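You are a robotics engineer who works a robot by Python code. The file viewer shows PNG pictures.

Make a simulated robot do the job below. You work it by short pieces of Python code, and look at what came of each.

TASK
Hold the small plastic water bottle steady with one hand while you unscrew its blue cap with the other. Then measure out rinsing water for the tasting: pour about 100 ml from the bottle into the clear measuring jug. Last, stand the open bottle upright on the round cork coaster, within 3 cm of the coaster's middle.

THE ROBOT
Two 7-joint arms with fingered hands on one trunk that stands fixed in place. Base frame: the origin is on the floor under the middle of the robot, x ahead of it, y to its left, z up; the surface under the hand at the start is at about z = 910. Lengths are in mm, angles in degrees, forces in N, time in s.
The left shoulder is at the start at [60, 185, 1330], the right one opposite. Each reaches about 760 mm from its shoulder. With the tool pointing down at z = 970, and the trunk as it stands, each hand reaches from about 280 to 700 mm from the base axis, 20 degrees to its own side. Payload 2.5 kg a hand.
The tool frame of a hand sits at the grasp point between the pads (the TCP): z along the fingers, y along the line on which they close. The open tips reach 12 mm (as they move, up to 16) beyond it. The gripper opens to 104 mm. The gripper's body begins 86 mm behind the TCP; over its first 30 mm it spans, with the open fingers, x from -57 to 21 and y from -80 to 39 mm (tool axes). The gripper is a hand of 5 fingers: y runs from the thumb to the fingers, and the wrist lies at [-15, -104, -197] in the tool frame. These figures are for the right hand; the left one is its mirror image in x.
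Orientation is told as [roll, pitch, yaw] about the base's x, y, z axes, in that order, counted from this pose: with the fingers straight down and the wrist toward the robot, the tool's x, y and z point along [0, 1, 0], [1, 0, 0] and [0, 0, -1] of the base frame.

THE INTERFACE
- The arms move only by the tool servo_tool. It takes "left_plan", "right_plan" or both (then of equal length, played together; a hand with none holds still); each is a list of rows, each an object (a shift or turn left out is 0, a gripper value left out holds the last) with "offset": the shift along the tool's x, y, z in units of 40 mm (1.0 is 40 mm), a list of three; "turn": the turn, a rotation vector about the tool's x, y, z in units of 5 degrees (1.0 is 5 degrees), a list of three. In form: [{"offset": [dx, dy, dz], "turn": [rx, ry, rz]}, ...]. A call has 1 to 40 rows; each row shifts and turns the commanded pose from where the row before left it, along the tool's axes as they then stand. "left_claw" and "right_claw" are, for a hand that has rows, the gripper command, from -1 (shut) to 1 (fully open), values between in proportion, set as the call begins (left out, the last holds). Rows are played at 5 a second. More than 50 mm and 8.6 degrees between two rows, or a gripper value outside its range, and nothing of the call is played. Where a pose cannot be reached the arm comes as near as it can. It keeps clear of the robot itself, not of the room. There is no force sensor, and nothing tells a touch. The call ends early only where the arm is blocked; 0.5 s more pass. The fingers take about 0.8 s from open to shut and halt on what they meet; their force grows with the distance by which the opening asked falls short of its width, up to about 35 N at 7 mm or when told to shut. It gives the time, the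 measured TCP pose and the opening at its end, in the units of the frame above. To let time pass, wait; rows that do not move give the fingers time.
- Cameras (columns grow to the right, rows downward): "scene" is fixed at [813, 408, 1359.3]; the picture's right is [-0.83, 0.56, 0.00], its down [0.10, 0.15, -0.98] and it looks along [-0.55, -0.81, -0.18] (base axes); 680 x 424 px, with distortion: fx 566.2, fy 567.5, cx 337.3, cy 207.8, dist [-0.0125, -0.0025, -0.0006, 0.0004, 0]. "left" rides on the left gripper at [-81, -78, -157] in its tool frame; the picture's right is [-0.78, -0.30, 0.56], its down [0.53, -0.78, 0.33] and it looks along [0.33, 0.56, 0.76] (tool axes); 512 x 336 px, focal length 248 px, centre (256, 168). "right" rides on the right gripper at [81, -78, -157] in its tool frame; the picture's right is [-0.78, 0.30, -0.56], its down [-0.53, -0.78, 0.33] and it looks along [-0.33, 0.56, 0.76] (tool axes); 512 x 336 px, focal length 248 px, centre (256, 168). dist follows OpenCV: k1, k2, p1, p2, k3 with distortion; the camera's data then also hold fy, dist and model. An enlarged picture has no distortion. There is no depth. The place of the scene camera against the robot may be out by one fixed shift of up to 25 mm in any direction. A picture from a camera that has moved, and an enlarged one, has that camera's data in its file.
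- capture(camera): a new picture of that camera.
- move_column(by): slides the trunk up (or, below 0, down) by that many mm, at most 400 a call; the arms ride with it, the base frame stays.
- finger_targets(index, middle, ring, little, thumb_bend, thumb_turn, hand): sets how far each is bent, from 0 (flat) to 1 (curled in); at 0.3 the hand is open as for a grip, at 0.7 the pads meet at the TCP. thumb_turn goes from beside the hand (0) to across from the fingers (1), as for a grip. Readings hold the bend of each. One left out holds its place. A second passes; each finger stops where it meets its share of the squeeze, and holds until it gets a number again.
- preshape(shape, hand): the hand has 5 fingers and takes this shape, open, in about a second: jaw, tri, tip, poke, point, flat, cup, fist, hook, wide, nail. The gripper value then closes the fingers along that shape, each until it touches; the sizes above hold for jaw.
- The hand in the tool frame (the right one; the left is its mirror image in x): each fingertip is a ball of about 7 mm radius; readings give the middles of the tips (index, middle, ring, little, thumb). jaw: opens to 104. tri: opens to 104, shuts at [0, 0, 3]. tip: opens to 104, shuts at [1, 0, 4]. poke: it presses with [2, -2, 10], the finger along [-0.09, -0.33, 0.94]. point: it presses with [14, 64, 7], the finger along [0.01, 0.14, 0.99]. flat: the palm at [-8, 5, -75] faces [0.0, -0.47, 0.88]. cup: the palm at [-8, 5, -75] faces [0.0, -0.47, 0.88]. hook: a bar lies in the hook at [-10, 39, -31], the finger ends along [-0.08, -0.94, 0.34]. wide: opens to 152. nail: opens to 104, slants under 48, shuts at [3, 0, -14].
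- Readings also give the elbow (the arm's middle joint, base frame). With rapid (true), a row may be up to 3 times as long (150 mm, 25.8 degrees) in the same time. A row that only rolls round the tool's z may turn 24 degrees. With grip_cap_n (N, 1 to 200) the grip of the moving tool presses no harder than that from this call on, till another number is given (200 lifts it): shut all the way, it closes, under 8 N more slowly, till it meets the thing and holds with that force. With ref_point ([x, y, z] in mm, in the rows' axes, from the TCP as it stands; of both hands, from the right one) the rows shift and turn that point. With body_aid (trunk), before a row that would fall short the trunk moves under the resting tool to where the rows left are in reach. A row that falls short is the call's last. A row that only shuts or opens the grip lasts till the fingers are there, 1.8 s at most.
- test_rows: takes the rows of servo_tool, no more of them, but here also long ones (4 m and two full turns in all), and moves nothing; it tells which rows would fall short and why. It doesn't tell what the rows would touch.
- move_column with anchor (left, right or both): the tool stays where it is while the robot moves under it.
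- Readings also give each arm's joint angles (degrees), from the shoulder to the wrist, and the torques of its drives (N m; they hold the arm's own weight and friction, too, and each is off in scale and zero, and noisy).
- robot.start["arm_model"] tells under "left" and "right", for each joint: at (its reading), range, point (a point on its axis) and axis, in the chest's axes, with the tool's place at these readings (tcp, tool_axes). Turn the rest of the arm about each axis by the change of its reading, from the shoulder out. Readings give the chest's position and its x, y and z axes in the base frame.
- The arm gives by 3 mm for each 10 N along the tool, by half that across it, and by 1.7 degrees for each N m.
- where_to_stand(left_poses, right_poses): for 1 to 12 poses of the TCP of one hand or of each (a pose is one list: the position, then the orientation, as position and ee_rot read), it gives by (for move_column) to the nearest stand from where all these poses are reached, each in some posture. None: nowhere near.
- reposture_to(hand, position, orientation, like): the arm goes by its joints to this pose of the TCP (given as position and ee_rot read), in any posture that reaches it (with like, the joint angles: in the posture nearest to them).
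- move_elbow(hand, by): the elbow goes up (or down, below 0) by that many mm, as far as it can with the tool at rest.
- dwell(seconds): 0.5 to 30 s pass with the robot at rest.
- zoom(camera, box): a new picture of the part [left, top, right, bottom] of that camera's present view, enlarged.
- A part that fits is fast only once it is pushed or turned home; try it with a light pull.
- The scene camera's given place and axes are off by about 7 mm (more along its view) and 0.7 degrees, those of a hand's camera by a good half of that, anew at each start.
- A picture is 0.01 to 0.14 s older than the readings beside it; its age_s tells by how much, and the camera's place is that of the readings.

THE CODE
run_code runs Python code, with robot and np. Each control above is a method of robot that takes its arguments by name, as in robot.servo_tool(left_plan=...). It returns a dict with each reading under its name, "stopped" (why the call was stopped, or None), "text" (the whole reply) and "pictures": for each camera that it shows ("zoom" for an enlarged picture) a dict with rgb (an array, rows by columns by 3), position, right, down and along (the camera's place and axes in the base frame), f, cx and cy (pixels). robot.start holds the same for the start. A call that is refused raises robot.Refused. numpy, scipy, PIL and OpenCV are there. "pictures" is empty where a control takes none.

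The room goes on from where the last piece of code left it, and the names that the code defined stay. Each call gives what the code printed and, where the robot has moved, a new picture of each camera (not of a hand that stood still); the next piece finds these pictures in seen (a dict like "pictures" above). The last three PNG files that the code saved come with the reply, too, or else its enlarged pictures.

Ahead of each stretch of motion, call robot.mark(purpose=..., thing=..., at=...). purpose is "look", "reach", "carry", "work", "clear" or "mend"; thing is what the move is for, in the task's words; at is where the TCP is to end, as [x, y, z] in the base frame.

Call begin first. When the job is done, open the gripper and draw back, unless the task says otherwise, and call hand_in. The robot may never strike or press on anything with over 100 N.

Request:
begin()

```text
The code runs in /workdir/runs/start0.
t: 0.0
left_position: [475.5, -25.5, 1323.0]
left_ee_rot: [0.0, 0.0, 0.1]
left_width: 103.5
left_shape: jaw
left_bend: [0.3, 0.3, 0.3, 0.3, 0.3, 0.97]
left_fingertips: [[-6.2, 58.6, 3.4], [10.9, 59.4, 3.8], [28.3, 59.5, 0.1], [42.8, 57.2, -19.4], [-0.6, -59.2, 2.1]]
left_joint angles: [114.3, 13.6, -80.5, 86.7, 77.3, -95.6, 71.5]
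left_joint torques: [8.73, 0.38, 4.07, -1.02, -0.76, 0.15, -0.04]
left_elbow: [302.0, 230.1, 1442.3]
right_position: [343.0, -404.8, 1296.2]
right_ee_rot: [0.0, 0.0, 0.1]
right_width: 103.7
right_shape: jaw
right_bend: [0.3, 0.3, 0.3, 0.3, 0.3, 0.97]
right_fingertips: [[5.9, 58.0, 3.5], [-11.1, 59.4, 3.6], [-27.2, 58.8, 0.3], [-42.7, 56.2, -18.6], [0.3, -58.5, 2.2]]
right_joint angles: [10.4, 77.1, 41.0, 109.8, 83.4, -106.7, 11.5]
right_joint torques: [4.51, 6.54, 3.4, 0.29, -0.15, 0.76, -0.05]
right_elbow: [82.6, -450.3, 1287.3]
trunk travel left (down, up): [-725.0, 215.0]
chest position: [-0.1, 0.8, 1329.7]
chest axes: [[1.0, 0.0, 0.0], [0.0, 1.0, 0.0], [0.0, 0.0, 1.0]]
at 0 s; pictures: scene, right, left
```

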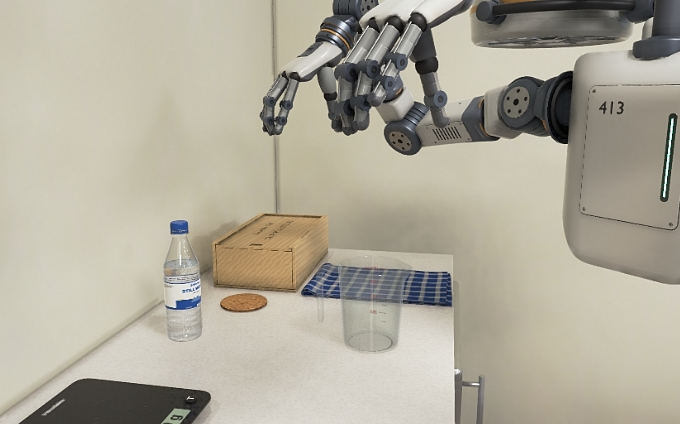

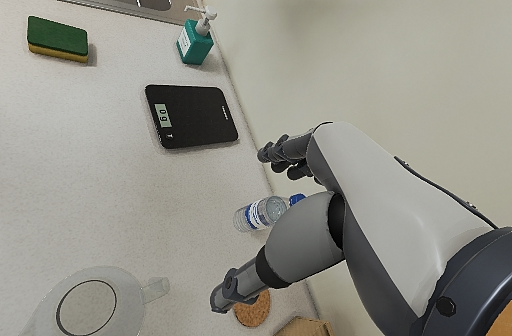

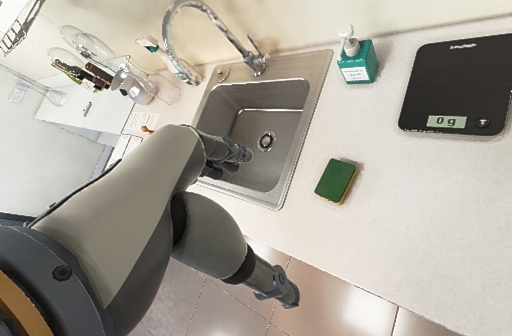

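```python
import json
print(robot.start.keys())
for k,v in robot.start['pictures'].items():
    print(k,{a:b for a,b in v.items() if a!='rgb'})
print(robot.start['arm_model'])
z1=robot.zoom(camera='scene',box=[130,205,250,355])
z2=robot.zoom(camera='scene',box=[290,240,430,365])
z3=robot.zoom(camera='right',box=[190,170,330,336])
for z in (z1,z2,z3):
    print({a:b for a,b in z['pictures']['zoom'].items() if a!='rgb'}, z['pictures']['zoom']['rgb'].shape)
```

```text
dict_keys(['stopped', 'text', 't', 'left_position', 'left_ee_rot', 'left_width', 'left_shape', 'left_bend', 'left_fingertips', 'left_joint angles', 'left_joint torques', 'left_elbow', 'right_position', 'right_ee_rot', 'right_width', 'right_shape', 'right_bend', 'right_fingertips', 'right_joint angles', 'right_joint torques', 'right_elbow', 'trunk travel left (down, up)', 'chest position', 'chest axes', 'pictures', 'arm_model'])
scene {'position': array([ 813. ,  408. , 1359.3]), 'right': array([-0.8269,  0.5623,  0.    ]), 'down': array([ 0.1036,  0.1524, -0.9829]), 'along': array([-0.5527, -0.8128, -0.1843]), 'f': 566.2, 'cx': 337.3, 'cy': 207.8, 'fy': 567.5, 'dist': array([-0.0125, -0.0025, -0.0006,  0.0004,  0.    ]), 'model': 'radial', 'age_s': 0.047}
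right {'position': array([ 265.2, -324.8, 1453.7]), 'right': array([ 0.2937, -0.7763,  0.5577]), 'down': array([-0.7786, -0.5328, -0.3316]), 'along': array([ 0.5546, -0.3367, -0.7609]), 'f': 247.9, 'cx': 256.0, 'cy': 168.0, 'age_s': 0.047}
left {'position': array([ 395.9, -107.9, 1478.7]), 'right': array([-0.2952, -0.7759, -0.5575]), 'down': array([-0.7779,  0.534 , -0.3314]), 'along': array([ 0.5547,  0.3359, -0.7612]), 'f': 247.9, 'cx': 256.0, 'cy': 168.0, 'age_s': 0.034}
{'left': {'at': [114.32, 13.59, -80.51, 86.68, 77.26, -95.64, 71.51], 'range': [[-66.0, 170.0], [-23.0, 147.0], [-147.0, 147.0], [2.0, 144.0], [-164.0, 164.0], [-115.0, 115.0], [-172.0, 172.0]], 'point': [[60.0, 126.2, 0.0], [60.0, 185.0, 0.0], [131.7, 204.0, 32.4], [302.0, 229.2, 113.0], [335.7, 156.5, 143.1], [370.0, -10.3, 190.5], [403.1, -10.2, 146.6]], 'axis': [[0.0, -1.0, 0.0], [-0.4119, 0.0, 0.9112], [-0.8857, -0.2349, -0.4004], [0.4415, -0.1603, -0.8828], [-0.1943, 0.9435, -0.2685], [-0.757, -0.3183, -0.5706], [-0.6017, -0.0008, 0.7987]], 'slides': [False, False, False, False, False, False, False], 'tcp': [474.5, -25.1, -6.7], 'tool_axes': [[-0.0015, 1.0, -0.0001], [1.0, 0.0015, -0.0002], [-0.0002, -0.0001, -1.0]]}, 'right': {'at': [10.41, 77.09, 40.99, 109.77, 83.43, -106.74, 11.53], 'range': [[-66.0, 170.0], [-23.0, 147.0], [-147.0, 147.0], [2.0, 144.0], [-164.0, 164.0], [-115.0, 115.0], [-172.0, 172.0]], 'point': [[60.0, -126.2, 0.0], [60.0, -185.0, 0.0], [63.3, -264.0, -17.8], [83.4, -451.1, -44.0], [136.4, -454.5, 23.1], [238.3, -420.6, 163.6], [271.4, -420.7, 119.6]], 'axis': [[0.0, -1.0, 0.0], [-0.9835, 0.0, -0.1807], [0.0404, -0.9747, -0.2198], [-0.7781, -0.1687, 0.6051], [0.5763, 0.1916, 0.7945], [0.1593, -0.9798, 0.1208], [0.6017, -0.0007, -0.7987]], 'slides': [False, False, False, False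, False, False, False], 'tcp': [342.7, -405.8, -33.7], 'tool_axes': [[0.0004, 1.0, -0.0005], [1.0, -0.0004, -0.0001], [-0.0001, -0.0005, -1.0]]}}
{'position': array([ 813. ,  408. , 1359.3]), 'right': array([-0.8269,  0.5623,  0.    ]), 'down': array([ 0.1036,  0.1524, -0.9829]), 'along': array([-0.5527, -0.8128, -0.1843]), 'f': 1595.4, 'cx': 756.1, 'cy': 7.8, 'age_s': 0.047} (423, 680, 3)
{'position': array([ 813. ,  408. , 1359.3]), 'right': array([-0.8269,  0.5623,  0.    ]), 'down': array([ 0.1036,  0.1524, -0.9829]), 'along': array([-0.5527, -0.8128, -0.1843]), 'f': 1917.4, 'cx': 263.0, 'cy': -108.8, 'age_s': 0.047} (423, 680, 3)
{'position': array([ 265.2, -324.8, 1453.7]), 'right': array([ 0.2937, -0.7763,  0.5577]), 'down': array([-0.7786, -0.5328, -0.3316]), 'along': array([ 0.5546, -0.3367, -0.7609]), 'f': 501.9, 'cx': 247.9, 'cy': -4.0, 'age_s': 0.047} (336, 512, 3)
at 0 s; pictures: 002_zoom.png, 003_zoom.png, 004_zoom.png
```

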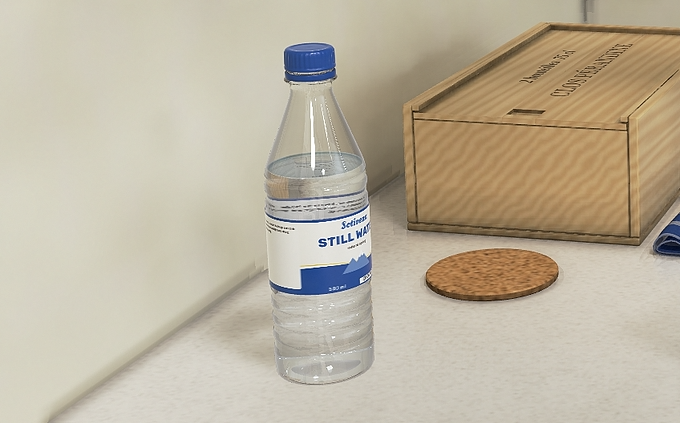

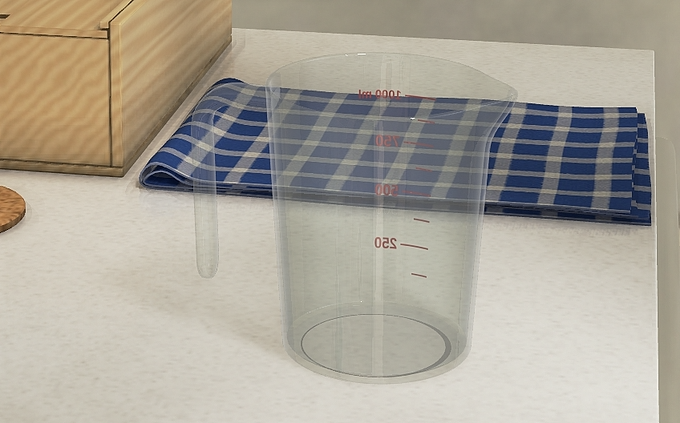

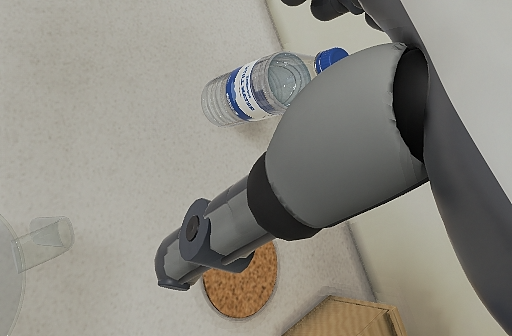

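```python
from PIL import Image
import cv2
from scipy.spatial.transform import Rotation as Rot
np.set_printoptions(precision=1,suppress=True)
def ray(p,u,v):
    if 'dist' in p:
        K=np.array([[p['f'],0,p['cx']],[0,p['fy'],p['cy']],[0,0,1]])
        x,y=cv2.undistortPoints(np.array([[[u,v]]],float),K,p['dist'])[0,0]
    else:
        x=(u-p['cx'])/p['f'];y=(v-p['cy'])/p['f']
    d=p['along']+x*p['right']+y*p['down']
    return p['position'],d/np.linalg.norm(d)
def onz(p,u,v,z):
    o,d=ray(p,u,v);return o+d*(z-o[2])/d[2]
def proj(p,X):
    d=np.array(X,float)-p['position'];z=d@p['along']
    return np.array([p['cx']+p['f']*(d@p['right'])/z,p['cy']+p['f']*(d@p['down'])/z])
def tri(*obs):
    A=np.zeros((3,3));b=np.zeros(3);R=[]
    for p,u,v in obs:
        o,d=ray(p,u,v);M=np.eye(3)-np.outer(d,d);A+=M;b+=M@o;R.append((o,M))
    X=np.linalg.solve(A,b)
    return X,[round(float(np.linalg.norm(M@(X-o))),1) for o,M in R]
P1=z1['pictures']['zoom'];P2=z2['pictures']['zoom'];P3=z3['pictures']['zoom']
S0=robot.start['pictures']['scene'];R0=robot.start['pictures']['right'];L0=robot.start['pictures']['left']
print('bottle base',onz(P1,325,362,910),onz(P1,276,360,910),onz(P1,374,358,910))
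print('coaster',onz(P1,492,272,914),onz(P1,426,277,914),onz(P1,558,270,914), onz(P3,241,279,914))
print('jug base',onz(P2,376,346,912),onz(P2,287,340,912),onz(P2,468,340,912),onz(R0,86,308,912))
print('cap',tri((P1,309,50),(P3,335,58)))
print('coaster',tri((P1,492,272),(P3,241,279)))
print('jug',tri((P2,376,346),(R0,86,308)))
z4=robot.zoom(camera='right',box=[20,240,180,336])
z5=robot.zoom(camera='scene',box=[150,210,210,275])
z6=robot.zoom(camera='right',box=[220,175,320,245])
```

```text
bottle base [ 471.1 -631.1  910. ] [ 498.4 -653.8  910. ] [ 440.2 -618.5  910. ]
coaster [ 301.5 -721.9  914. ] [ 349.9 -740.9  914. ] [ 255.5 -696.2  914. ] [ 328.2 -678.6  914. ]
jug base [ 194.9 -388.7  912. ] [ 231.4 -423.3  912. ] [ 147.1 -366.   912. ] [ 230.  -367.6  912. ]
cap (array([ 491.2, -562.3, 1145.7]), [3.1, 3.1])
coaster (array([ 326.4, -665. ,  935.9]), [0.9, 0.9])
jug (array([ 225.2, -361.7,  929.7]), [7.4, 7.4])
at 0 s; pictures: 005_zoom.png, 006_zoom.png, 007_zoom.png
```

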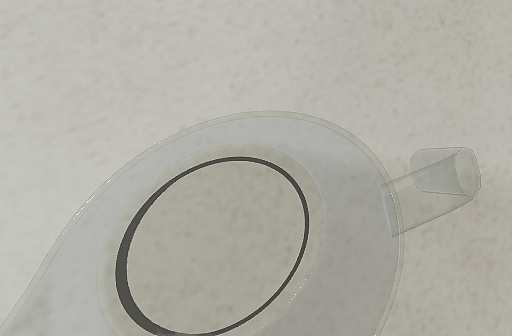

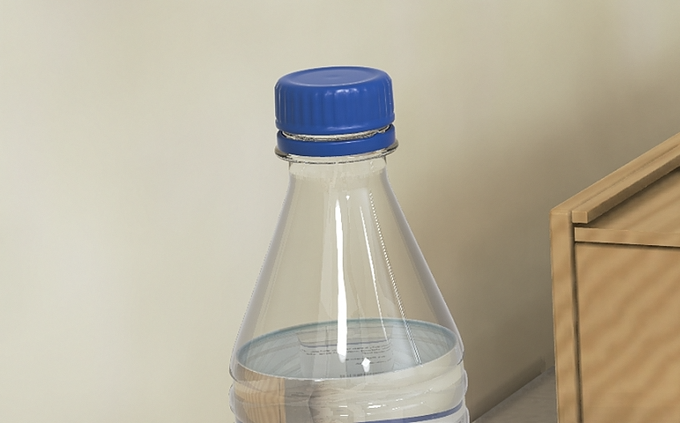

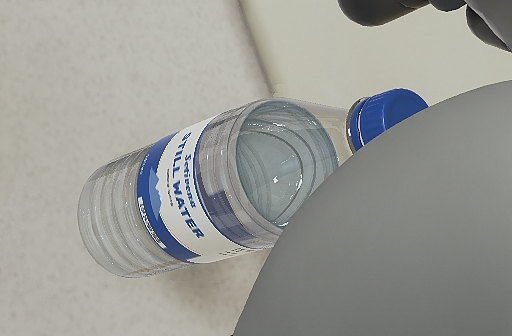

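```python
Z={}
def zm(name,cam,box):
    r=robot.zoom(camera=cam,box=box);p=r['pictures']['zoom'];Z[name]=p
    Image.fromarray(p['rgb']).save(name+'.png');return p
zm('s_scale','scene',[10,340,230,424])
zm('r_scale','right',[130,70,260,160])
zm('l_scale','left',[380,25,512,150])
import os;print(os.getcwd())
```

```text
/workdir/runs/start0
at 0 s; pictures: s_scale.png, r_scale.png, l_scale.png
```

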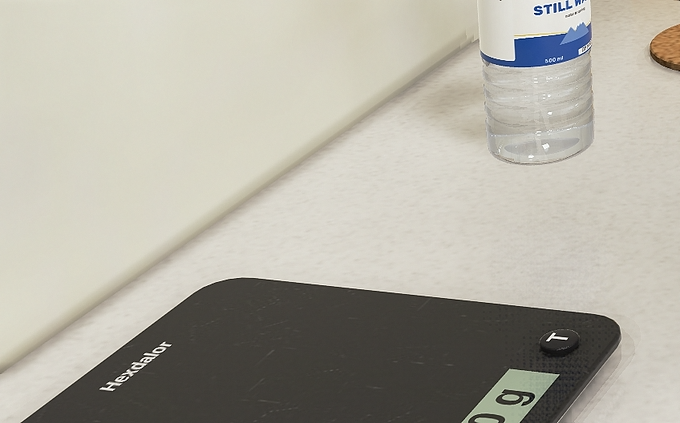

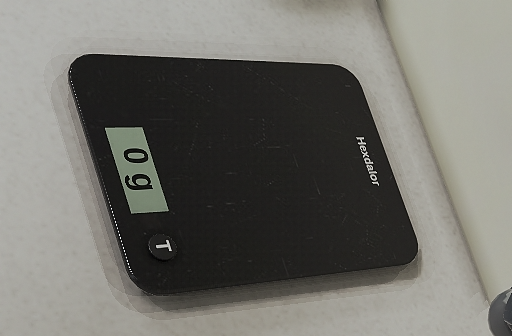

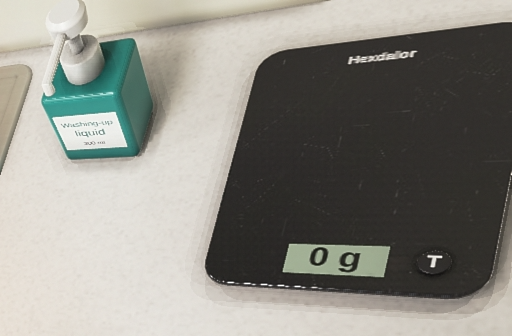

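```python
lm={'T':((558,338),(162,245),(434,261)),'d1':((511,369),(168,212),(391,246)),'d2':((560,375),(132,214),(384,277)),'H':((105,389),(361,137),(349,60)),'r':((168,343),(375,185),(416,52))}
for k,(s,r,l) in lm.items():
    X,e=tri((Z['r_scale'],*r),(Z['l_scale'],*l))
    o,d=ray(Z['s_scale'],*s);v=X-o
    print(k,X,e,'scene offset',v-d*(v@d), proj(Z['s_scale'],X)-s)
zm('s_hands','scene',[250,20,470,150])
zm('r_jug','right',[20,256,150,336])
zm('s_jug','scene',[295,245,425,360])
for h in('left','right'):
    pos=np.array(robot.start[h+'_position']);Rm=np.array([[0,1,0],[1,0,0],[0,0,-1]]).T
    for t in robot.start[h+'_fingertips']:
        X=pos+Rm@np.array(t);print(h,X,proj(Z['s_hands'],X))
```

```text
T [ 591.2 -324.3  921.5] [2.3, 2.3] scene offset [ 23.5   3.7 -20.3] [-44.5  58.5]
d1 [ 617.7 -315.9  916.7] [2.4, 2.4] scene offset [ 25.    4.6 -20.9] [-48.9  63.9]
d2 [ 600.6 -298.9  916.8] [1.7, 1.7] scene offset [ 24.7   4.1 -20.8] [-48.1  63.3]
H [ 776.9 -399.   911.6] [1.4, 1.4] scene offset [ 28.6  10.4 -24.4] [-64.1  81.6]
r [ 745.4 -426.6  913.5] [2.8, 2.8] scene offset [ 27.    8.7 -23.4] [-56.4  71.8]
left [ 534.1  -31.7 1319.6] [213.8 398.4]
left [ 534.9  -14.6 1319.2] [243.3 403.7]
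left [ 535.     2.8 1322.9] [277.1 394.6]
left [ 532.7   17.3 1342.4] [314.2 325.6]
left [ 416.3  -26.1 1320.9] [523.  380.3]
right [ 401.  -398.9 1292.7] [ 49.3 394.6]
right [ 402.4 -415.9 1292.6] [ 31.9 392.9]
right [ 401.8 -432.  1295.9] [ 19.  384.7]
right [ 399.2 -447.5 1314.8] [  9.5 347.3]
right [ 284.5 -404.5 1294. ] [233.8 382.8]
at 0 s; pictures: s_hands.png, r_jug.png, s_jug.png
```

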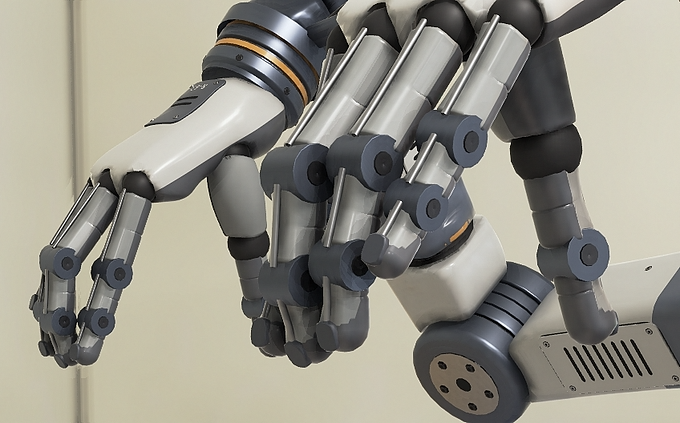

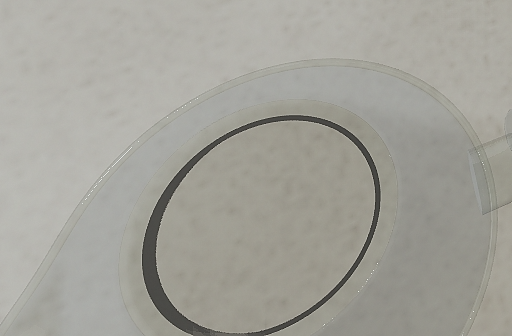

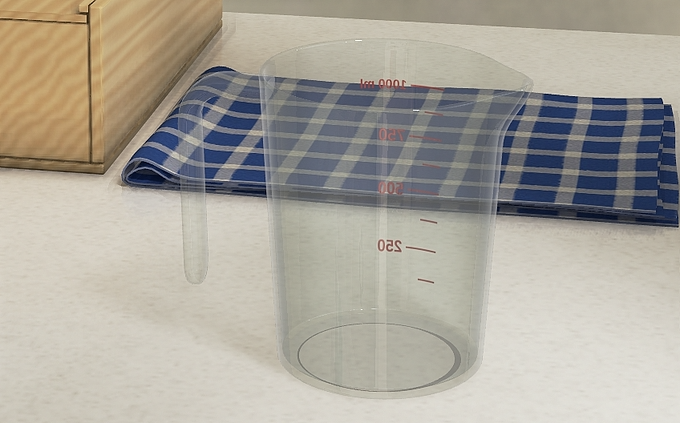

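```python
from scipy.optimize import least_squares
def adj(p,x):
    q=dict(p);Rm=Rot.from_rotvec(np.radians(x[3:6])).as_matrix()
    q['position']=p['position']+x[:3]
    for k in('right','down','along'):q[k]=Rm@p[k]
    return q
Rm0=np.array([[0,1,0],[1,0,0],[0,0,-1]]).T
def tipw(h,i): return np.array(robot.start[h+'_position'])+Rm0@np.array(robot.start[h+'_fingertips'][i])
fixed=[(tipw('left',4),(594,322)),(tipw('left',3),(385,255)),(tipw('left',2),(341,331)),(tipw('left',1),(305,346)),(tipw('right',0),(85,351))]
P5=z5['pictures']['zoom'];P6=z6['pictures']['zoom'];P4=z4['pictures']['zoom']
pts={k:[('s',Z['s_scale'],s),('r',Z['r_scale'],r),('l',Z['l_scale'],l)] for k,(s,r,l) in lm.items()}
pts['coaster']=[('s',P1,(492,272)),('r',P3,(241,279))]
pts['jug']=[('s',Z['s_jug'],(379,356)),('r',Z['r_jug'],(263,227))]
keys=list(pts)
def res(x):
    c={'s':x[0:6],'r':x[6:12],'l':x[12:18]};r=[]
    r+=list(x[0:3]/16)+list(x[3:6]/0.6)+list(x[6:9]/3)+list(x[9:12]/0.35)+list(x[12:15]/3)+list(x[15:18]/0.35)
    for X,uv in fixed: r+=list((proj(adj(Z['s_hands'],c['s']),X)-uv)/4)
    for i,k in enumerate(keys):
        X=x[18+3*i:21+3*i]
        for cam,p,uv in pts[k]: r+=list((proj(adj(p,c[cam]),X)-uv)/(2 if k in lm else 4))
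    return np.array(r)
x0=np.r_[np.zeros(18),np.concatenate([tri(*[(p,*uv) for c,p,uv in pts[k]])[0] for k in keys])]
sol=least_squares(res,x0);x=sol.x
np.set_printoptions(precision=2,suppress=True)
print(x[:18].reshape(3,6),sol.cost)
for i,k in enumerate(keys):print(k,x[18+3*i:21+3*i])
print(sol.fun[18:])
CS,CR,CL=x[:6].copy(),x[6:12].copy(),x[12:18].copy()
```

```text
[[  2.18 -23.86 -13.29   0.55  -0.27   0.31]
 [  1.81  -0.03   0.09  -0.08  -0.2    0.37]
 [ -1.42  -0.78  -0.19  -0.1    0.15  -0.24]] 6.533679352172848
T [ 584.49 -322.36  935.7 ]
d1 [ 609.18 -313.71  932.8 ]
d2 [ 592.88 -297.26  932.64]
H [ 759.57 -392.34  934.  ]
r [ 730.93 -419.99  933.35]
coaster [ 337.04 -684.63  910.57]
jug [ 234.23 -370.28  912.43]
[-0.97  0.44 -0.14  0.59  0.63  0.01  0.36 -1.02 -0.34  0.08  0.07 -0.07
  0.21  0.17 -0.26  0.09 -0.17 -0.07  0.05 -0.07  0.08  0.38 -0.16 -0.04
 -0.35  0.07  0.1  -0.16  0.06  0.17 -0.56 -0.16  0.28 -0.65 -0.04 -0.06
  0.33 -0.08  0.01  0.41  0.44  0.21  0.63 -0.33  0.44  0.01  0.27 -0.11]
at 0 s; pictures: none, as the robot has not moved
```

```python
sa=lambda p:adj(p,CS); ra=lambda p:adj(p,CR); la=lambda p:adj(p,CL)
np.set_printoptions(precision=1,suppress=True)
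print('cap top',tri((sa(P5),333,77),(ra(P6),405,113)))
print('base',tri((sa(P1),325,361),(ra(P6),122,214)), onz(sa(P1),325,361,910))
zm('s_bot','scene',[150,215,215,347])
zm('s_botlow','scene',[150,285,215,347])
zm('s_coaster','scene',[210,280,280,322])
for uv in [(225,290),(100,360),(0,415)]: print('wall',onz(sa(S0),*uv,910))
for uv in [(453,256),(454,330),(455,420),(330,249)]: print('edge',onz(sa(S0),*uv,910))
for uv in [(213,286),(296,292),(328,253)]: print('box',onz(sa(S0),*uv,910))
for uv in [(302,296),(451,306),(450,275),(325,266)]: print('towel',onz(sa(S0),*uv,912))
for uv in [(210,55),(243,130),(274,200),(310,300)]: print('wall r',onz(ra(R0),*uv,910))
```

```text
cap top (array([ 506.3, -575.1, 1129.2]), [1.5, 1.5])
base (array([ 505.1, -575.8,  919.3]), [0.7, 0.7]) [ 498.6 -597.8  910. ]
wall [ 340.8 -780.5  910. ]
wall [ 654.7 -569.1  910. ]
wall [ 807.8 -468.6  910. ]
edge [-295.6 -692.3  910. ]
edge [  68.3 -328.6  910. ]
edge [ 287.9 -109.5  910. ]
edge [ -51.6 -942.2  910. ]
box [ 353.2 -821.8  910. ]
box [ 212.3 -679.2  910. ]
box [ -23.7 -909.9  910. ]
towel [ 216.9 -644.5  912. ]
towel [ -13.2 -418.1  912. ]
towel [-162.4 -570.5  912. ]
towel [  53.8 -804.7  912. ]
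wall r [ 923.3 -282.9  910. ]
wall r [ 756.1 -480.6  910. ]
wall r [ 610.9 -653.5  910. ]
wall r [ 408.6 -852.   910. ]
at 0 s; pictures: s_bot.png, s_botlow.png, s_coaster.png
```

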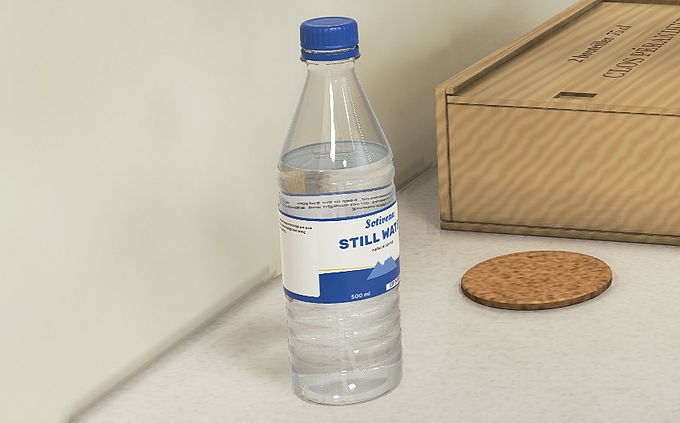

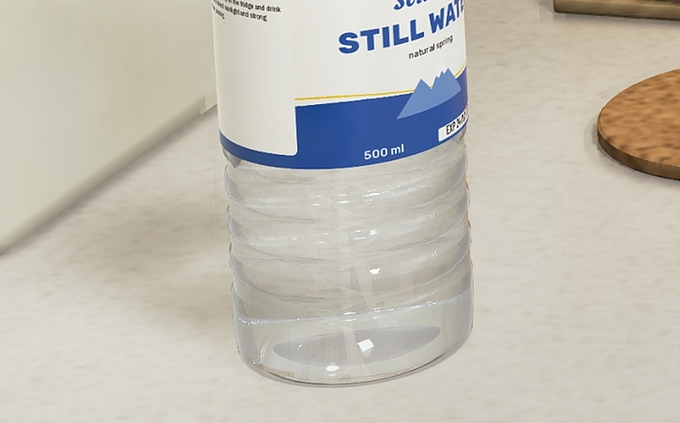

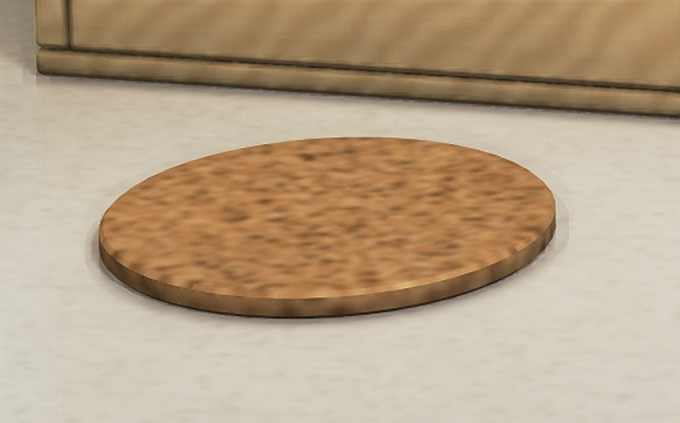

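```python
zm('s_top','scene',[145,214,215,284])
zm('s_mid','scene',[145,255,215,325])
zm('s_jugtop','scene',[305,250,420,320])
def prof(p,u,v,axis_xy):
    # closest approach of ray to vertical axis -> (r,z)
    o,d=ray(p,u,v);a=np.array(axis_xy)-o[:2];t=a@d[:2]/(d[:2]@d[:2]);X=o+t*d
    return round(float(np.cross(d[:2]/np.linalg.norm(d[:2]),a)),1),round(float(X[2]),1)
Bxy=(505.7,-575.4)
for uv in [(275,88),(392,83),(277,128),(394,120),(275,152),(398,144),(290,163),(386,158),(289,182),(387,177),(231,368),(463,350),(237,360),(457,342),(333,77)]:
    print(uv,prof(sa(P5),*uv,Bxy))
```

```text
(275, 88) (-14.5, 1125.9)
(392, 83) (15.8, 1125.4)
(277, 128) (-14.6, 1114.9)
(394, 120) (15.8, 1115.2)
(275, 152) (-15.5, 1108.3)
(398, 144) (16.6, 1108.4)
(290, 163) (-11.8, 1105.0)
(386, 158) (13.2, 1104.7)
(289, 182) (-12.3, 1099.8)
(387, 177) (13.2, 1099.4)
(231, 368) (-30.1, 1049.3)
(463, 350) (31.0, 1049.4)
(237, 360) (-28.4, 1051.4)
(457, 342) (29.5, 1051.7)
(333, 77) (0.6, 1128.0)
at 0 s; pictures: s_top.png, s_mid.png, s_jugtop.png
```

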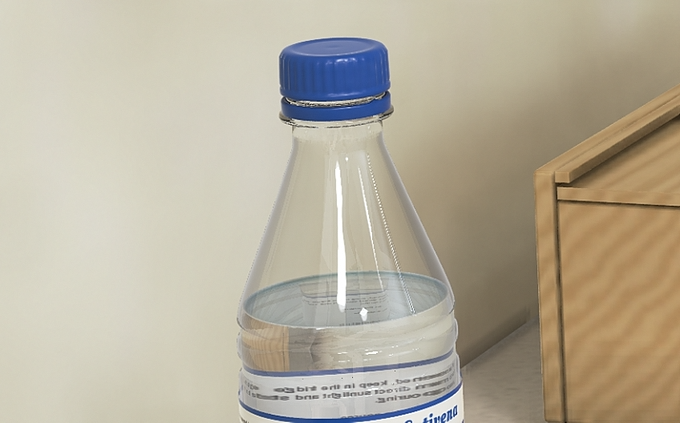

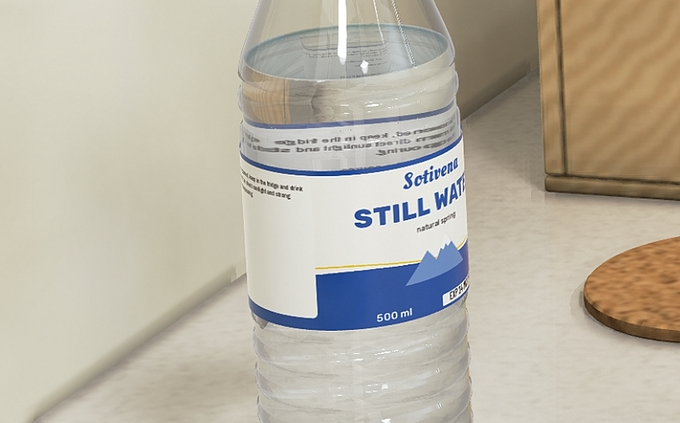

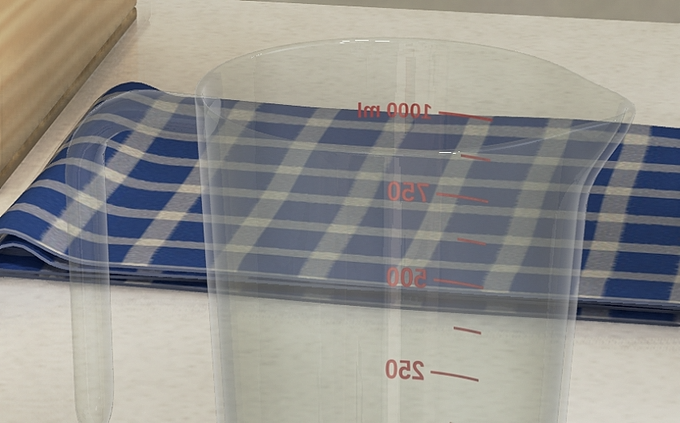

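```python
import warnings;warnings.filterwarnings('ignore')
def fitcircle(obs,c0,fixz=None):
    def f(x):
        z=fixz if fixz else x[3];r=[]
        for p,uvs in obs:
            th=np.linspace(0,2*np.pi,2000)
            C=np.c_[x[0]+x[2]*np.cos(th),x[1]+x[2]*np.sin(th),np.full_like(th,z)]
            d=C-p['position'];zz=d@p['along'];U=np.c_[p['cx']+p['f']*(d@p['right'])/zz,p['cy']+p['f']*(d@p['down'])/zz]
            for uv in uvs:
                i=np.argmin(((U-uv)**2).sum(1));i=min(i,1998);t=U[i+1]-U[i];t/=np.linalg.norm(t)
                r.append((t[0]*(uv[1]-U[i][1])-t[1]*(uv[0]-U[i][0]))*zz[i]/p['f'])
        return np.array(r)
    s=least_squares(f,c0,diff_step=1e-4);return s.x,s.fun
print('rim',fitcircle([(sa(Z['s_jugtop']),[(197,92),(225,62),(290,44),(360,38),(440,41),(500,51),(300,142),(450,153),(230,122)]),(ra(Z['r_jug']),[(330,58),(250,72),(165,116),(100,178),(420,78),(480,145),(497,230),(487,300)])],[234,-370,62,1060]))
print('ring',fitcircle([(sa(Z['s_jug']),[(298,356),(378,323),(460,360),(380,390)]),(ra(Z['r_jug']),[(142,260),(295,115),(381,195),(330,293),(200,152)])],[234,-370,42,912]))
print('coaster',fitcircle([(sa(Z['s_coaster']),[(99,230),(355,137),(556,202),(300,298),(200,155),(480,152),(160,282),(480,262)]),(ra(P3),[(204,278),(277,268),(240,318),(270,295)])],[337,-685,48,915]))
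print('bottle bottom',fitcircle([(sa(Z['s_botlow']),[(335,387),(260,370),(430,369),(380,383),(295,383)])],[505,-575,30,910],910))
for uv in [(238,350),(470,330),(232,300),(474,300),(229,255),(472,250),(219,130),(467,100),(215,20)]:
    print(uv,prof(sa(Z['s_botlow']),*uv,Bxy))
for uv in [(293,140),(382,135),(284,175),(395,168),(268,225),(418,215),(250,275),(444,268),(241,305),(453,295),(238,320),(455,308),(238,345),(458,332),(240,385),(461,375),(245,305),(447,291)]:
    print(uv,prof(sa(Z['s_top']),*uv,Bxy))
for uv in [(240,150),(463,140),(246,280),(469,270),(255,340),(469,330)]:
    print(uv,prof(sa(Z['s_mid']),*uv,Bxy))
```

```text
rim (array([ 235.6, -370.9,   59.3, 1056.3]), array([-1.6, -0.6, -0.4, -0.4, -0.6, -1. , -1.1, -0. , -1.3,  0.4,  0.4,
        0.3, -0.2,  0.8, -0.2,  0.3,  1.8]))
ring (array([ 236.2, -370.3,   40.3,  913.6]), array([-1.5, -1.1, -0.3, -0.6,  0.6,  0.4,  1.5, -0.2, -0.1]))
coaster (array([ 344.3, -673.6,   49.1,  917.4]), array([-0.9, -0.3,  1.5,  0.5,  0.2, -0.4,  0.4, -0.3, -0.6,  1.2, -1.1,
        0.2]))
bottle bottom (array([ 499.8, -588.3,   29.2,  910. ]), array([ 0.1,  0. , -0. ,  0. , -0.1]))
(238, 350) (-30.2, 917.7)
(470, 330) (29.8, 916.2)
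(232, 300) (-31.0, 932.0)
(474, 300) (31.3, 924.7)
(229, 255) (-31.1, 944.7)
(472, 250) (31.4, 939.0)
(219, 130) (-31.7, 979.6)
(467, 100) (31.9, 981.5)
(215, 20) (-31.0, 1009.9)
(293, 140) (-12.1, 1101.2)
(382, 135) (12.9, 1101.0)
(284, 175) (-15.1, 1091.0)
(395, 168) (16.1, 1090.9)
(268, 225) (-20.4, 1076.4)
(418, 215) (22.0, 1076.2)
(250, 275) (-26.2, 1061.8)
(444, 268) (28.7, 1059.6)
(241, 305) (-29.2, 1053.0)
(453, 295) (30.9, 1051.2)
(238, 320) (-30.3, 1048.6)
(455, 308) (31.3, 1047.1)
(238, 345) (-30.7, 1041.0)
(458, 332) (31.8, 1039.7)
(240, 385) (-30.9, 1028.8)
(461, 375) (32.1, 1026.3)
(245, 305) (-28.1, 1052.9)
(447, 291) (29.2, 1052.5)
(240, 150) (-31.4, 1024.8)
(463, 140) (32.3, 1022.2)
(246, 280) (-31.9, 984.7)
(469, 270) (32.3, 981.3)
(255, 340) (-30.4, 965.7)
(469, 330) (31.4, 962.2)
at 0 s; pictures: none, as the robot has not moved
```

```python
AM=robot.start['arm_model']
def fk(h,q,chest=np.array([0,0,1330.])):
    m=AM[h];Rm=np.eye(3);t=np.zeros(3);P=[]
    for i in range(7):
        p=np.array(m['point'][i]);a=np.array(m['axis'][i]);a=a/np.linalg.norm(a)
        P.append(Rm@p+t+chest)
        Ri=Rot.from_rotvec(a*np.radians(q[i]-m['at'][i])).as_matrix()
        t=t+Rm@(p-Ri@p);Rm=Rm@Ri
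    return Rm@np.array(m['tcp'])+t+chest,Rm@np.array(m['tool_axes']).T,np.array(P)
def R_of(rpy): return Rot.from_euler('xyz',rpy,degrees=True).as_matrix()@Rm0
def rpy_of(Rm): return Rot.from_matrix(Rm@Rm0.T).as_euler('xyz',degrees=True)
def side(phi,pitch=0):
    z=np.array([np.cos(np.radians(phi)),np.sin(np.radians(phi)),0]);x=np.array([0,0,1.]);y=np.cross(z,x)
    return np.c_[x,y,z]@Rot.from_euler('y',-pitch,degrees=True).as_matrix()
def ik(h,pos,Rm,q0,chest=np.array([0,0,1330.]),w=0.02):
    rg=np.array(AM[h]['range']);q0=np.clip(q0,rg[:,0]+1.01,rg[:,1]-1.01)
    def f(q):
        p,r,_=fk(h,q,chest)
        return np.r_[p-pos,200*Rot.from_matrix(r@Rm.T).as_rotvec(),w*(q-q0)]
    s=least_squares(f,q0,bounds=(rg[:,0]+1,rg[:,1]-1));return s.x,np.linalg.norm(s.fun[:6])
def rows(p0,R0_,poses):
    out=[];p=np.array(p0,float);Rm=R0_
    for pn,Rn in poses:
        out.append({'offset':list(map(float,Rm.T@(np.array(pn)-p)/40)),'turn':list(map(float,np.degrees(Rot.from_matrix(Rm.T@Rn).as_rotvec())/5))})
        p=np.array(pn,float);Rm=Rn
    return out
from scipy.spatial.transform import Slerp
def interp(p0,R0_,p1,R1,n,ease=False):
    s=Slerp([0,1],Rot.from_matrix([R0_,R1]));ts=np.arange(1,n+1)/n
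    if ease: ts=ts*ts*(3-2*ts)
    return [(np.array(p0)+(np.array(p1)-np.array(p0))*t,s(t).as_matrix()) for t in ts]
st=robot.start
def cur(h): return np.array(st[h+'_position'],float),R_of(st[h+'_ee_rot'])
B=np.array([503,-580,0.])
for phi in(-50,-15,0,10,20,30):
    Rg=side(phi);pg=B+[0,0,1015]+Rg[:,2]*18
    q=np.array(st['right_joint angles'])
    for p,r in interp(*cur('right'),pg,Rg,15): q,e=ik('right',p,r,q)
    P=fk('right',q)[2]
    print(phi,rpy_of(Rg),q,round(e,1),'elbow',P[3],'wrist',P[5])
    print(robot.test_rows(right_plan=rows(*cur('right'),[(pg,Rg)]))['text'])
```

```text
-50 [  90.    0. -140.] [49.7 16.7 70.5  8.7 19.1 59.1 37.2] 18.9 elbow [ 257.3 -280.6 1171.2] wrist [ 447.5 -372.7 1018.3]
right hand would fall short: row 1 (row 1: the arm is stretched; short by 17.0 mm and 7.0 degrees; the last pose is in reach with the trunk moved by -150.0 mm; with body_aid the robot looks for a place from which the rows are in reach)
right fingertips at the last pose, as now bent (base frame): [[471.0, -635.0, 1021.0], [471.0, -636.0, 1004.0], [468.0, -633.0, 987.0], [458.0, -617.0, 972.0], [560.0, -559.0, 1015.0]]
-15 [  90.    0. -105.] [ 42.4   8.3  91.2  42.6 109.7 -29.9 -72.4] 0.0 elbow [ 238.  -243.6 1134.7] wrist [ 356.8 -432.8 1000. ]
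every row is in reach
right fingertips at the last pose, as now bent (base frame): [[507.0, -643.0, 1021.0], [508.0, -644.0, 1004.0], [504.0, -643.0, 987.0], [486.0, -636.0, 972.0], [537.0, -530.0, 1015.0]]
0 [ 90.   0. -90.] [ 35.   15.6  80.8  39.2  94.9 -35.1 -46.3] 0.0 elbow [ 208.6 -276.5 1123. ] wrist [ 323.7 -475.6 1000. ]
every row is in reach
right fingertips at the last pose, as now bent (base frame): [[523.0, -639.0, 1021.0], [524.0, -640.0, 1004.0], [520.0, -640.0, 987.0], [501.0, -638.0, 972.0], [522.0, -522.0, 1015.0]]
10 [ 90.   0. -80.] [ 33.5  25.   78.4  27.4  91.4 -43.3 -42.3] 0.0 elbow [ 194.  -316.7 1135.1] wrist [ 308.3 -508.3 1000. ]
every row is in reach
right fingertips at the last pose, as now bent (base frame): [[533.0, -635.0, 1021.0], [534.0, -636.0, 1004.0], [530.0, -637.0, 987.0], [511.0, -638.0, 972.0], [512.0, -520.0, 1015.0]]
20 [ 90.   0. -70.] [ 34.8  37.1  74.9   8.7  91.2 -50.  -44.9] 7.8 elbow [ 180.5 -363.3 1165.8] wrist [ 296.6 -535.4 1007.9]
right hand would fall short: row 1 (row 1: the arm is stretched; short by 12.0 mm and 3.0 degrees; the last pose is in reach with the trunk moved by -100.0 mm; with body_aid the robot looks for a place from which the rows are in reach)
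right fingertips at the last pose, as now bent (base frame): [[542.0, -629.0, 1021.0], [543.0, -630.0, 1004.0], [539.0, -631.0, 987.0], [521.0, -635.0, 972.0], [501.0, -519.0, 1015.0]]
30 [ 90.   0. -60.] [ 34.1  40.   66.3   8.7  90.4 -54.4 -37.3] 23.7 elbow [ 176.  -372.6 1173. ] wrist [ 287.8 -553.4 1021.9]
right hand would fall short: row 1 (row 1: the arm is stretched; short by 39.0 mm and 11.0 degrees; the last pose is in reach with the trunk moved by -150.0 mm; with body_aid the robot looks for a place from which the rows are in reach)
right fingertips at the last pose, as now bent (base frame): [[549.0, -621.0, 1021.0], [551.0, -622.0, 1004.0], [547.0, -624.0, 987.0], [530.0, -631.0, 972.0], [490.0, -520.0, 1015.0]]
at 0 s; pictures: scene
```

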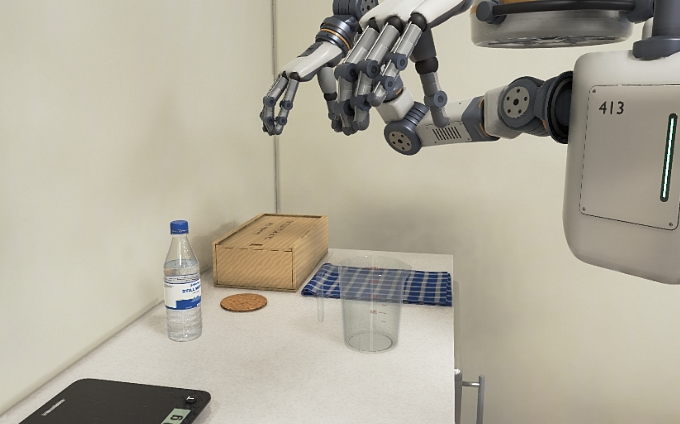

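```python
J=np.array([236,-371.]);
def d_jug(X):
    X=np.atleast_2d(X)
    dr=np.maximum(np.linalg.norm(X[:,:2]-J,axis=1)-62,0);dz=np.maximum(X[:,2]-1058,0);d1=np.hypot(dr,dz)
    hd=np.array([0.74,-0.67]);rel=X[:,:2]-J;a=np.clip(rel@hd,0,95);dr=np.maximum(np.linalg.norm(rel-a[:,None]*hd,axis=1)-10,0)
    d2=np.hypot(dr,np.maximum(X[:,2]-1052,0))
    sd=-hd;a=np.clip(rel@sd,0,72);dr=np.maximum(np.linalg.norm(rel-a[:,None]*sd,axis=1)-6,0)
    d3=np.hypot(dr,np.maximum(X[:,2]-1058,0))
    return np.minimum(np.minimum(d1,d2),d3)
print('handle',tri((sa(Z['s_jug']),196,280),(ra(P4),432,170)), tri((sa(Z['s_jug']),190,108),(ra(P4),467,172)))
for uv in [(404,105),(634,113),(575,24),(680,28)]: pass
print('box top', [prof(sa(P1),*uv,onz(sa(P1),*b,911)[:2]) for uv,b in [((404,105),(407,228)),((629,113),(640,245))]],onz(sa(P1),407,228,911),onz(sa(P1),640,245,911))
def elbow_circle(S,W,n=72):
    L1=np.linalg.norm(np.array(AM['right']['point'][3])-np.array(AM['right']['point'][1]));L2=np.linalg.norm(np.array(AM['right']['point'][5])-np.array(AM['right']['point'][3]))
    D=np.linalg.norm(W-S)
    if D>L1+L2-3:return None
    u=(W-S)/D;a=(L1**2-L2**2+D*D)/(2*D);r=np.sqrt(L1**2-a*a)
    dn=np.array([0,0,-1.]);dn=dn-u*(dn@u);dn/=np.linalg.norm(dn);o=np.cross(dn,u)
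    if o[1]*S[1]<0:o=-o
    return {k:S+a*u+r*(np.cos(np.radians(k))*dn+np.sin(np.radians(k))*o) for k in(0,30,60,90,120)}
def armclear(S,E,W,T):
    t=np.linspace(0,1,20)[:,None]
    return min(d_jug(S+(E-S)*t).min(),d_jug(E+(W-E)*t).min(),d_jug(W+(T-W)*t*0.6).min())
for pitch in(0,10,20,30):
  for phi in(0,10,20,30):
    for dz in(0,-80):
        Rg=side(phi,pitch);pg=B+[0,0,1018]+Rg[:,2]*18;W=pg+Rg@[-15,-104,-197];S=np.array([60,-185,1330.+dz])
        ec=elbow_circle(S,W)
        print(pitch,phi,dz,W,round(np.linalg.norm(W-S)),None if ec is None else [round(armclear(S,E,W,pg)) for k,E in ec.items()])
```

```text
handle (array([ 298.2, -444. ,  941.8]), [3.6, 3.6]) (array([ 299.7, -440.3, 1031.5]), [0.3, 0.3])
box top [(1.8, 1015.6), (-7.2, 1020.3)] [ 353.2 -818.3  911. ] [ 213.8 -675.9  911. ]
0 0 0 [ 324. -476. 1003.] 511 [0, 0, 1, 12, 19]
0 0 -80 [ 324. -476. 1003.] 464 [0, 0, 4, 19, 27]
0 10 0 [ 308.7 -508.7 1003. ] 523 [0, 6, 14, 25, 32]
0 10 -80 [ 308.7 -508.7 1003. ] 477 [0, 0, 24, 39, 48]
0 20 0 [ 299.2 -543.5 1003. ] 541 None
0 20 -80 [ 299.2 -543.5 1003. ] 497 [0, 14, 38, 53, 63]
0 30 0 [ 296.  -579.4 1003. ] 564 None
0 30 -80 [ 296.  -579.4 1003. ] 522 [1, 18, 37, 52, 61]
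10 0 0 [ 324.1 -476.  1034.3] 492 [0, 1, 15, 23, 25]
10 0 -80 [ 324.1 -476.  1034.3] 448 [0, 0, 9, 27, 28]
10 10 0 [ 308.8 -508.6 1034.3] 504 [7, 14, 30, 47, 55]
10 10 -80 [ 308.8 -508.6 1034.3] 462 [0, 2, 30, 50, 60]
10 20 0 [ 299.3 -543.5 1034.3] 523 [31, 38, 49, 61, 69]
10 20 -80 [ 299.3 -543.5 1034.3] 482 [0, 19, 47, 68, 81]
10 30 0 [ 296.1 -579.4 1034.3] 547 None
10 30 -80 [ 296.1 -579.4 1034.3] 508 [2, 27, 55, 76, 89]
20 0 0 [ 329.7 -476.  1065.1] 477 [17, 22, 30, 36, 38]
20 0 -80 [ 329.7 -476.  1065.1] 438 [0, 0, 20, 35, 38]
20 10 0 [ 314.2 -507.7 1065.1] 489 [23, 30, 48, 61, 63]
20 10 -80 [ 314.2 -507.7 1065.1] 450 [0, 3, 37, 62, 64]
20 20 0 [ 304.5 -541.6 1065.1] 507 [38, 47, 65, 82, 91]
20 20 -80 [ 304.5 -541.6 1065.1] 470 [0, 20, 55, 81, 94]
20 30 0 [ 300.9 -576.6 1065.1] 531 None
20 30 -80 [ 300.9 -576.6 1065.1] 496 [8, 33, 67, 93, 109]
30 0 0 [ 340.5 -476.  1094.5] 468 [39, 44, 54, 60, 61]
30 0 -80 [ 340.5 -476.  1094.5] 433 [0, 1, 40, 58, 61]
30 10 0 [ 324.9 -505.8 1094.5] 478 [42, 48, 68, 75, 76]
30 10 -80 [ 324.9 -505.8 1094.5] 444 [0, 9, 51, 74, 76]
30 20 0 [ 314.7 -537.9 1094.5] 495 [51, 60, 81, 98, 101]
30 20 -80 [ 314.7 -537.9 1094.5] 462 [0, 23, 65, 95, 102]
30 30 0 [ 310.3 -571.2 1094.5] 517 [73, 81, 96, 112, 123]
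30 30 -80 [ 310.3 -571.2 1094.5] 486 [12, 38, 77, 107, 125]
at 0 s; pictures: none, as the robot has not moved
```

```python
def yawrange(h,pos,chest,psi0=-30):
    q=np.array(robot.start[h+'_joint angles'])
    p0=np.array(robot.start[h+'_position'])+[0,0,chest[2]-1330]
    for p,r in interp(p0,Rm0,pos,R_of([0,0,psi0]),6): q,e=ik(h,p,r,q,chest,w=0.1)
    out=[]
    for sg in(-1,1):
        qq=q.copy();psi=psi0
        while abs(psi-psi0)<260:
            q2,e=ik(h,pos,R_of([0,0,psi+sg*10]),qq,chest,w=0.05)
            if e>1 or np.abs(q2-qq).max()>35:break
            qq=q2;psi+=sg*10
        out.append((psi,qq.round()))
    return out
for U in([380,-100],[400,-150],[350,-100],[420,-60],[330,-130]):
  for capz,dz in((1180,0),(1180,100),(1180,200),(1240,100),(1240,200)):
    print(U,capz,dz,yawrange('left',np.array(U+[capz],float),np.array([0,0,1330.+dz])))
```

```text
[380, -100] 1180 0 [(-180, array([  98.,  -20.,  -97.,   31.,  133., -114., -122.])), (60, array([ 108.,  -20.,  -98.,   73.,   92., -114.,  147.]))]
[380, -100] 1180 100 [(-180, array([  83.,  -20.,  -89.,   30.,  113., -109., -126.])), (60, array([  88.,  -20.,  -99.,   73.,   73., -114.,  150.]))]
[380, -100] 1180 200 [(-160, array([  73.,  -15.,  -99.,   31.,  119.,  -89., -117.])), (60, array([  62.,  -20.,  -94.,   63.,   42., -114.,  142.]))]
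[380, -100] 1240 100 [(-180, array([  89.,  -19.,  -84.,   33.,  115., -114., -121.])), (60, array([ 100.,  -20.,  -98.,   74.,   85., -114.,  149.]))]
[380, -100] 1240 200 [(-170, array([  79.,  -16.,  -93.,   34.,  116., -100., -119.])), (60, array([  79.,  -20.,  -99.,   70.,   63., -114.,  149.]))]
[400, -150] 1180 0 [(-140, array([ 89., -16., -71.,  38., 111., -98., -82.])), (30, array([ 101.,  -21.,  -90.,   74.,   69., -109.,  119.]))]
[400, -150] 1180 100 [(-140, array([ 80., -15., -82.,  37., 113., -88., -90.])), (30, array([  84.,  -21.,  -96.,   73.,   54., -106.,  122.]))]
[400, -150] 1180 200 [(-130, array([ 70., -14., -91.,  34., 114., -73., -90.])), (30, array([  66.,  -22., -100.,   64.,   38.,  -99.,  120.]))]
[400, -150] 1240 100 [(-140, array([ 85., -14., -75.,  39., 112., -94., -84.])), (30, array([  94.,  -21.,  -92.,   75.,   64., -108.,  121.]))]
[400, -150] 1240 200 [(-140, array([ 76., -17., -86.,  32., 113., -85., -95.])), (30, array([  77.,  -21.,  -98.,   71.,   48., -104.,  121.]))]
[350, -100] 1180 0 [(-200, array([ 105.,  -22., -107.,   41.,  141., -114., -136.])), (70, array([ 112.,  -22., -100.,   73.,  103., -114.,  159.]))]
[350, -100] 1180 100 [(-200, array([  84.,  -21.,  -93.,   40.,  113., -112., -134.])), (60, array([  90.,  -20., -101.,   79.,   78., -114.,  158.]))]
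[350, -100] 1180 200 [(-180, array([  81.,  -22., -126.,   35.,  -38.,   89.,   47.])), (60, array([  66.,  -20., -101.,   70.,   52., -114.,  152.]))]
[350, -100] 1240 100 [(-200, array([  94.,  -21.,  -97.,   42.,  125., -114., -132.])), (60, array([ 102.,  -20.,  -98.,   80.,   89., -114.,  156.]))]
[350, -100] 1240 200 [(-190, array([  80.,  -19.,  -98.,   40.,  116., -104., -129.])), (60, array([  81.,  -20., -102.,   76.,   69., -114.,  157.]))]
[420, -60] 1180 0 [(-170, array([  99.,  -15., -101.,   26.,  136., -114., -123.])), (90, array([ 111.,  -22., -112.,   52.,  110., -114.,  155.]))]
[420, -60] 1180 100 [(-170, array([  83.,  -16.,  -88.,   24.,  112., -109., -127.])), (90, array([  90.,  -21., -104.,   52.,   87., -114.,  160.]))]
[420, -60] 1180 200 [(-150, array([  73.,  -10.,  -95.,   27.,  118.,  -90., -117.])), (80, array([  64.,  -20.,  -88.,   49.,   45., -114.,  147.]))]
[420, -60] 1240 100 [(-170, array([  89.,  -14.,  -84.,   27.,  115., -114., -121.])), (90, array([ 103.,  -21., -109.,   54.,  101., -114.,  159.]))]
[420, -60] 1240 200 [(-170, array([  79.,  -21.,  -93.,   12.,  112., -107., -135.])), (90, array([  81.,  -21., -100.,   48.,   75., -114.,  159.]))]
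[330, -130] 1180 0 [(-180, array([  89.,  -19.,  -75.,   47.,  115., -113., -104.])), (40, array([ 107.,  -21.,  -92.,   86.,   85., -114.,  143.]))]
[330, -130] 1180 100 [(-180, array([  82.,  -18.,  -90.,   47.,  117., -102., -112.])), (40, array([  86.,  -22.,  -98.,   86.,   67., -114.,  145.]))]
[330, -130] 1180 200 [(-170, array([  82.,  -22., -126.,   41.,  -34.,   80.,   59.])), (40, array([  61.,  -21.,  -99.,   77.,   38., -114.,  137.]))]
[330, -130] 1240 100 [(-190, array([  89.,  -22.,  -86.,   43.,  119., -112., -118.])), (40, array([  99.,  -22.,  -94.,   87.,   78., -114.,  145.]))]
[330, -130] 1240 200 [(-180, array([  79.,  -20.,  -96.,   43.,  118.,  -98., -117.])), (40, array([  77.,  -22., -100.,   83.,   57., -114.,  144.]))]
at 0 s; pictures: none, as the robot has not moved
```

```python
def show(r):
    global st
    st=r
    print('t',r['t'],'stopped',r['stopped'])
    for h in('left','right'):
        print(h,r[h+'_position'],r[h+'_ee_rot'],'w',r[h+'_width'],'q',r[h+'_joint angles'],'elbow',r[h+'_elbow'])
    print('chest',r['chest position'])
    first=r['text'].split('\n')
    print([l for l in first if not any(l.startswith(k) for k in('left_','right_','t:','chest','trunk'))])
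CMD={h:cur(h) for h in('left','right')}
def go(left=None,right=None,**kw):
    a={}
    n=max(len(left or []),len(right or []))
    for h,ps in(('left',left),('right',right)):
        if ps:
            ps=list(ps)+[ps[-1]]*(n-len(ps))
            a[h+'_plan']=rows(*CMD[h],ps)
    r=robot.servo_tool(**a,**kw)
    for h,ps in(('left',left),('right',right)):
        if ps: CMD[h]=(np.array(ps[-1][0],float),ps[-1][1])
    show(r);return r
def test(left=None,right=None):
    a={h+'_plan':rows(*CMD[h],ps) for h,ps in(('left',left),('right',right)) if ps}
    print(robot.test_rows(**a)['text'].split('\n')[0:2])
Rg=side(22,20);zh=side(22)[:,2]
pg=B+[0,0,1017]+zh*18
pre=pg-zh*92+[0,0,65]
path=interp(*CMD['right'],pre,Rg,22,ease=True)
print(pre,pg,max(np.linalg.norm(r['turn'])*5 for r in rows(*CMD['right'],path)))
test(right=path+interp(pre,Rg,pg,Rg,4))
robot.mark(purpose='reach',thing='water bottle',at=list(map(float,pg)))
r=go(right=path)
```

```text
[ 434.4 -607.7 1082. ] [ 519.7 -573.3 1017. ] 6.426417855574412
['every row is in reach', 'right fingertips at the last pose, as now bent (base frame): [[545.0, -627.0, 1022.0], [541.0, -629.0, 1005.0], [532.0, -633.0, 991.0], [510.0, -640.0, 983.0], [499.0, -519.0, 1016.0]]']
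t 4.7 stopped None
left [475.5, -25.5, 1322.9] [0.0, 0.0, 0.1] w 103.5 q [114.3, 13.6, -80.5, 86.7, 77.2, -95.6, 71.5] elbow [302.0, 230.1, 1442.3]
right [434.5, -610.8, 1083.0] [70.1, 0.1, -67.9] w 103.6 q [16.0, 31.1, 66.2, 63.5, 62.8, -58.1, 8.1] elbow [129.2, -337.2, 1118.6]
chest [-0.0, 0.8, 1330.0]
["right joints allow a turn about the tool's z of: [90.0, -40.0]"]
at 5 s; pictures: scene, right
```

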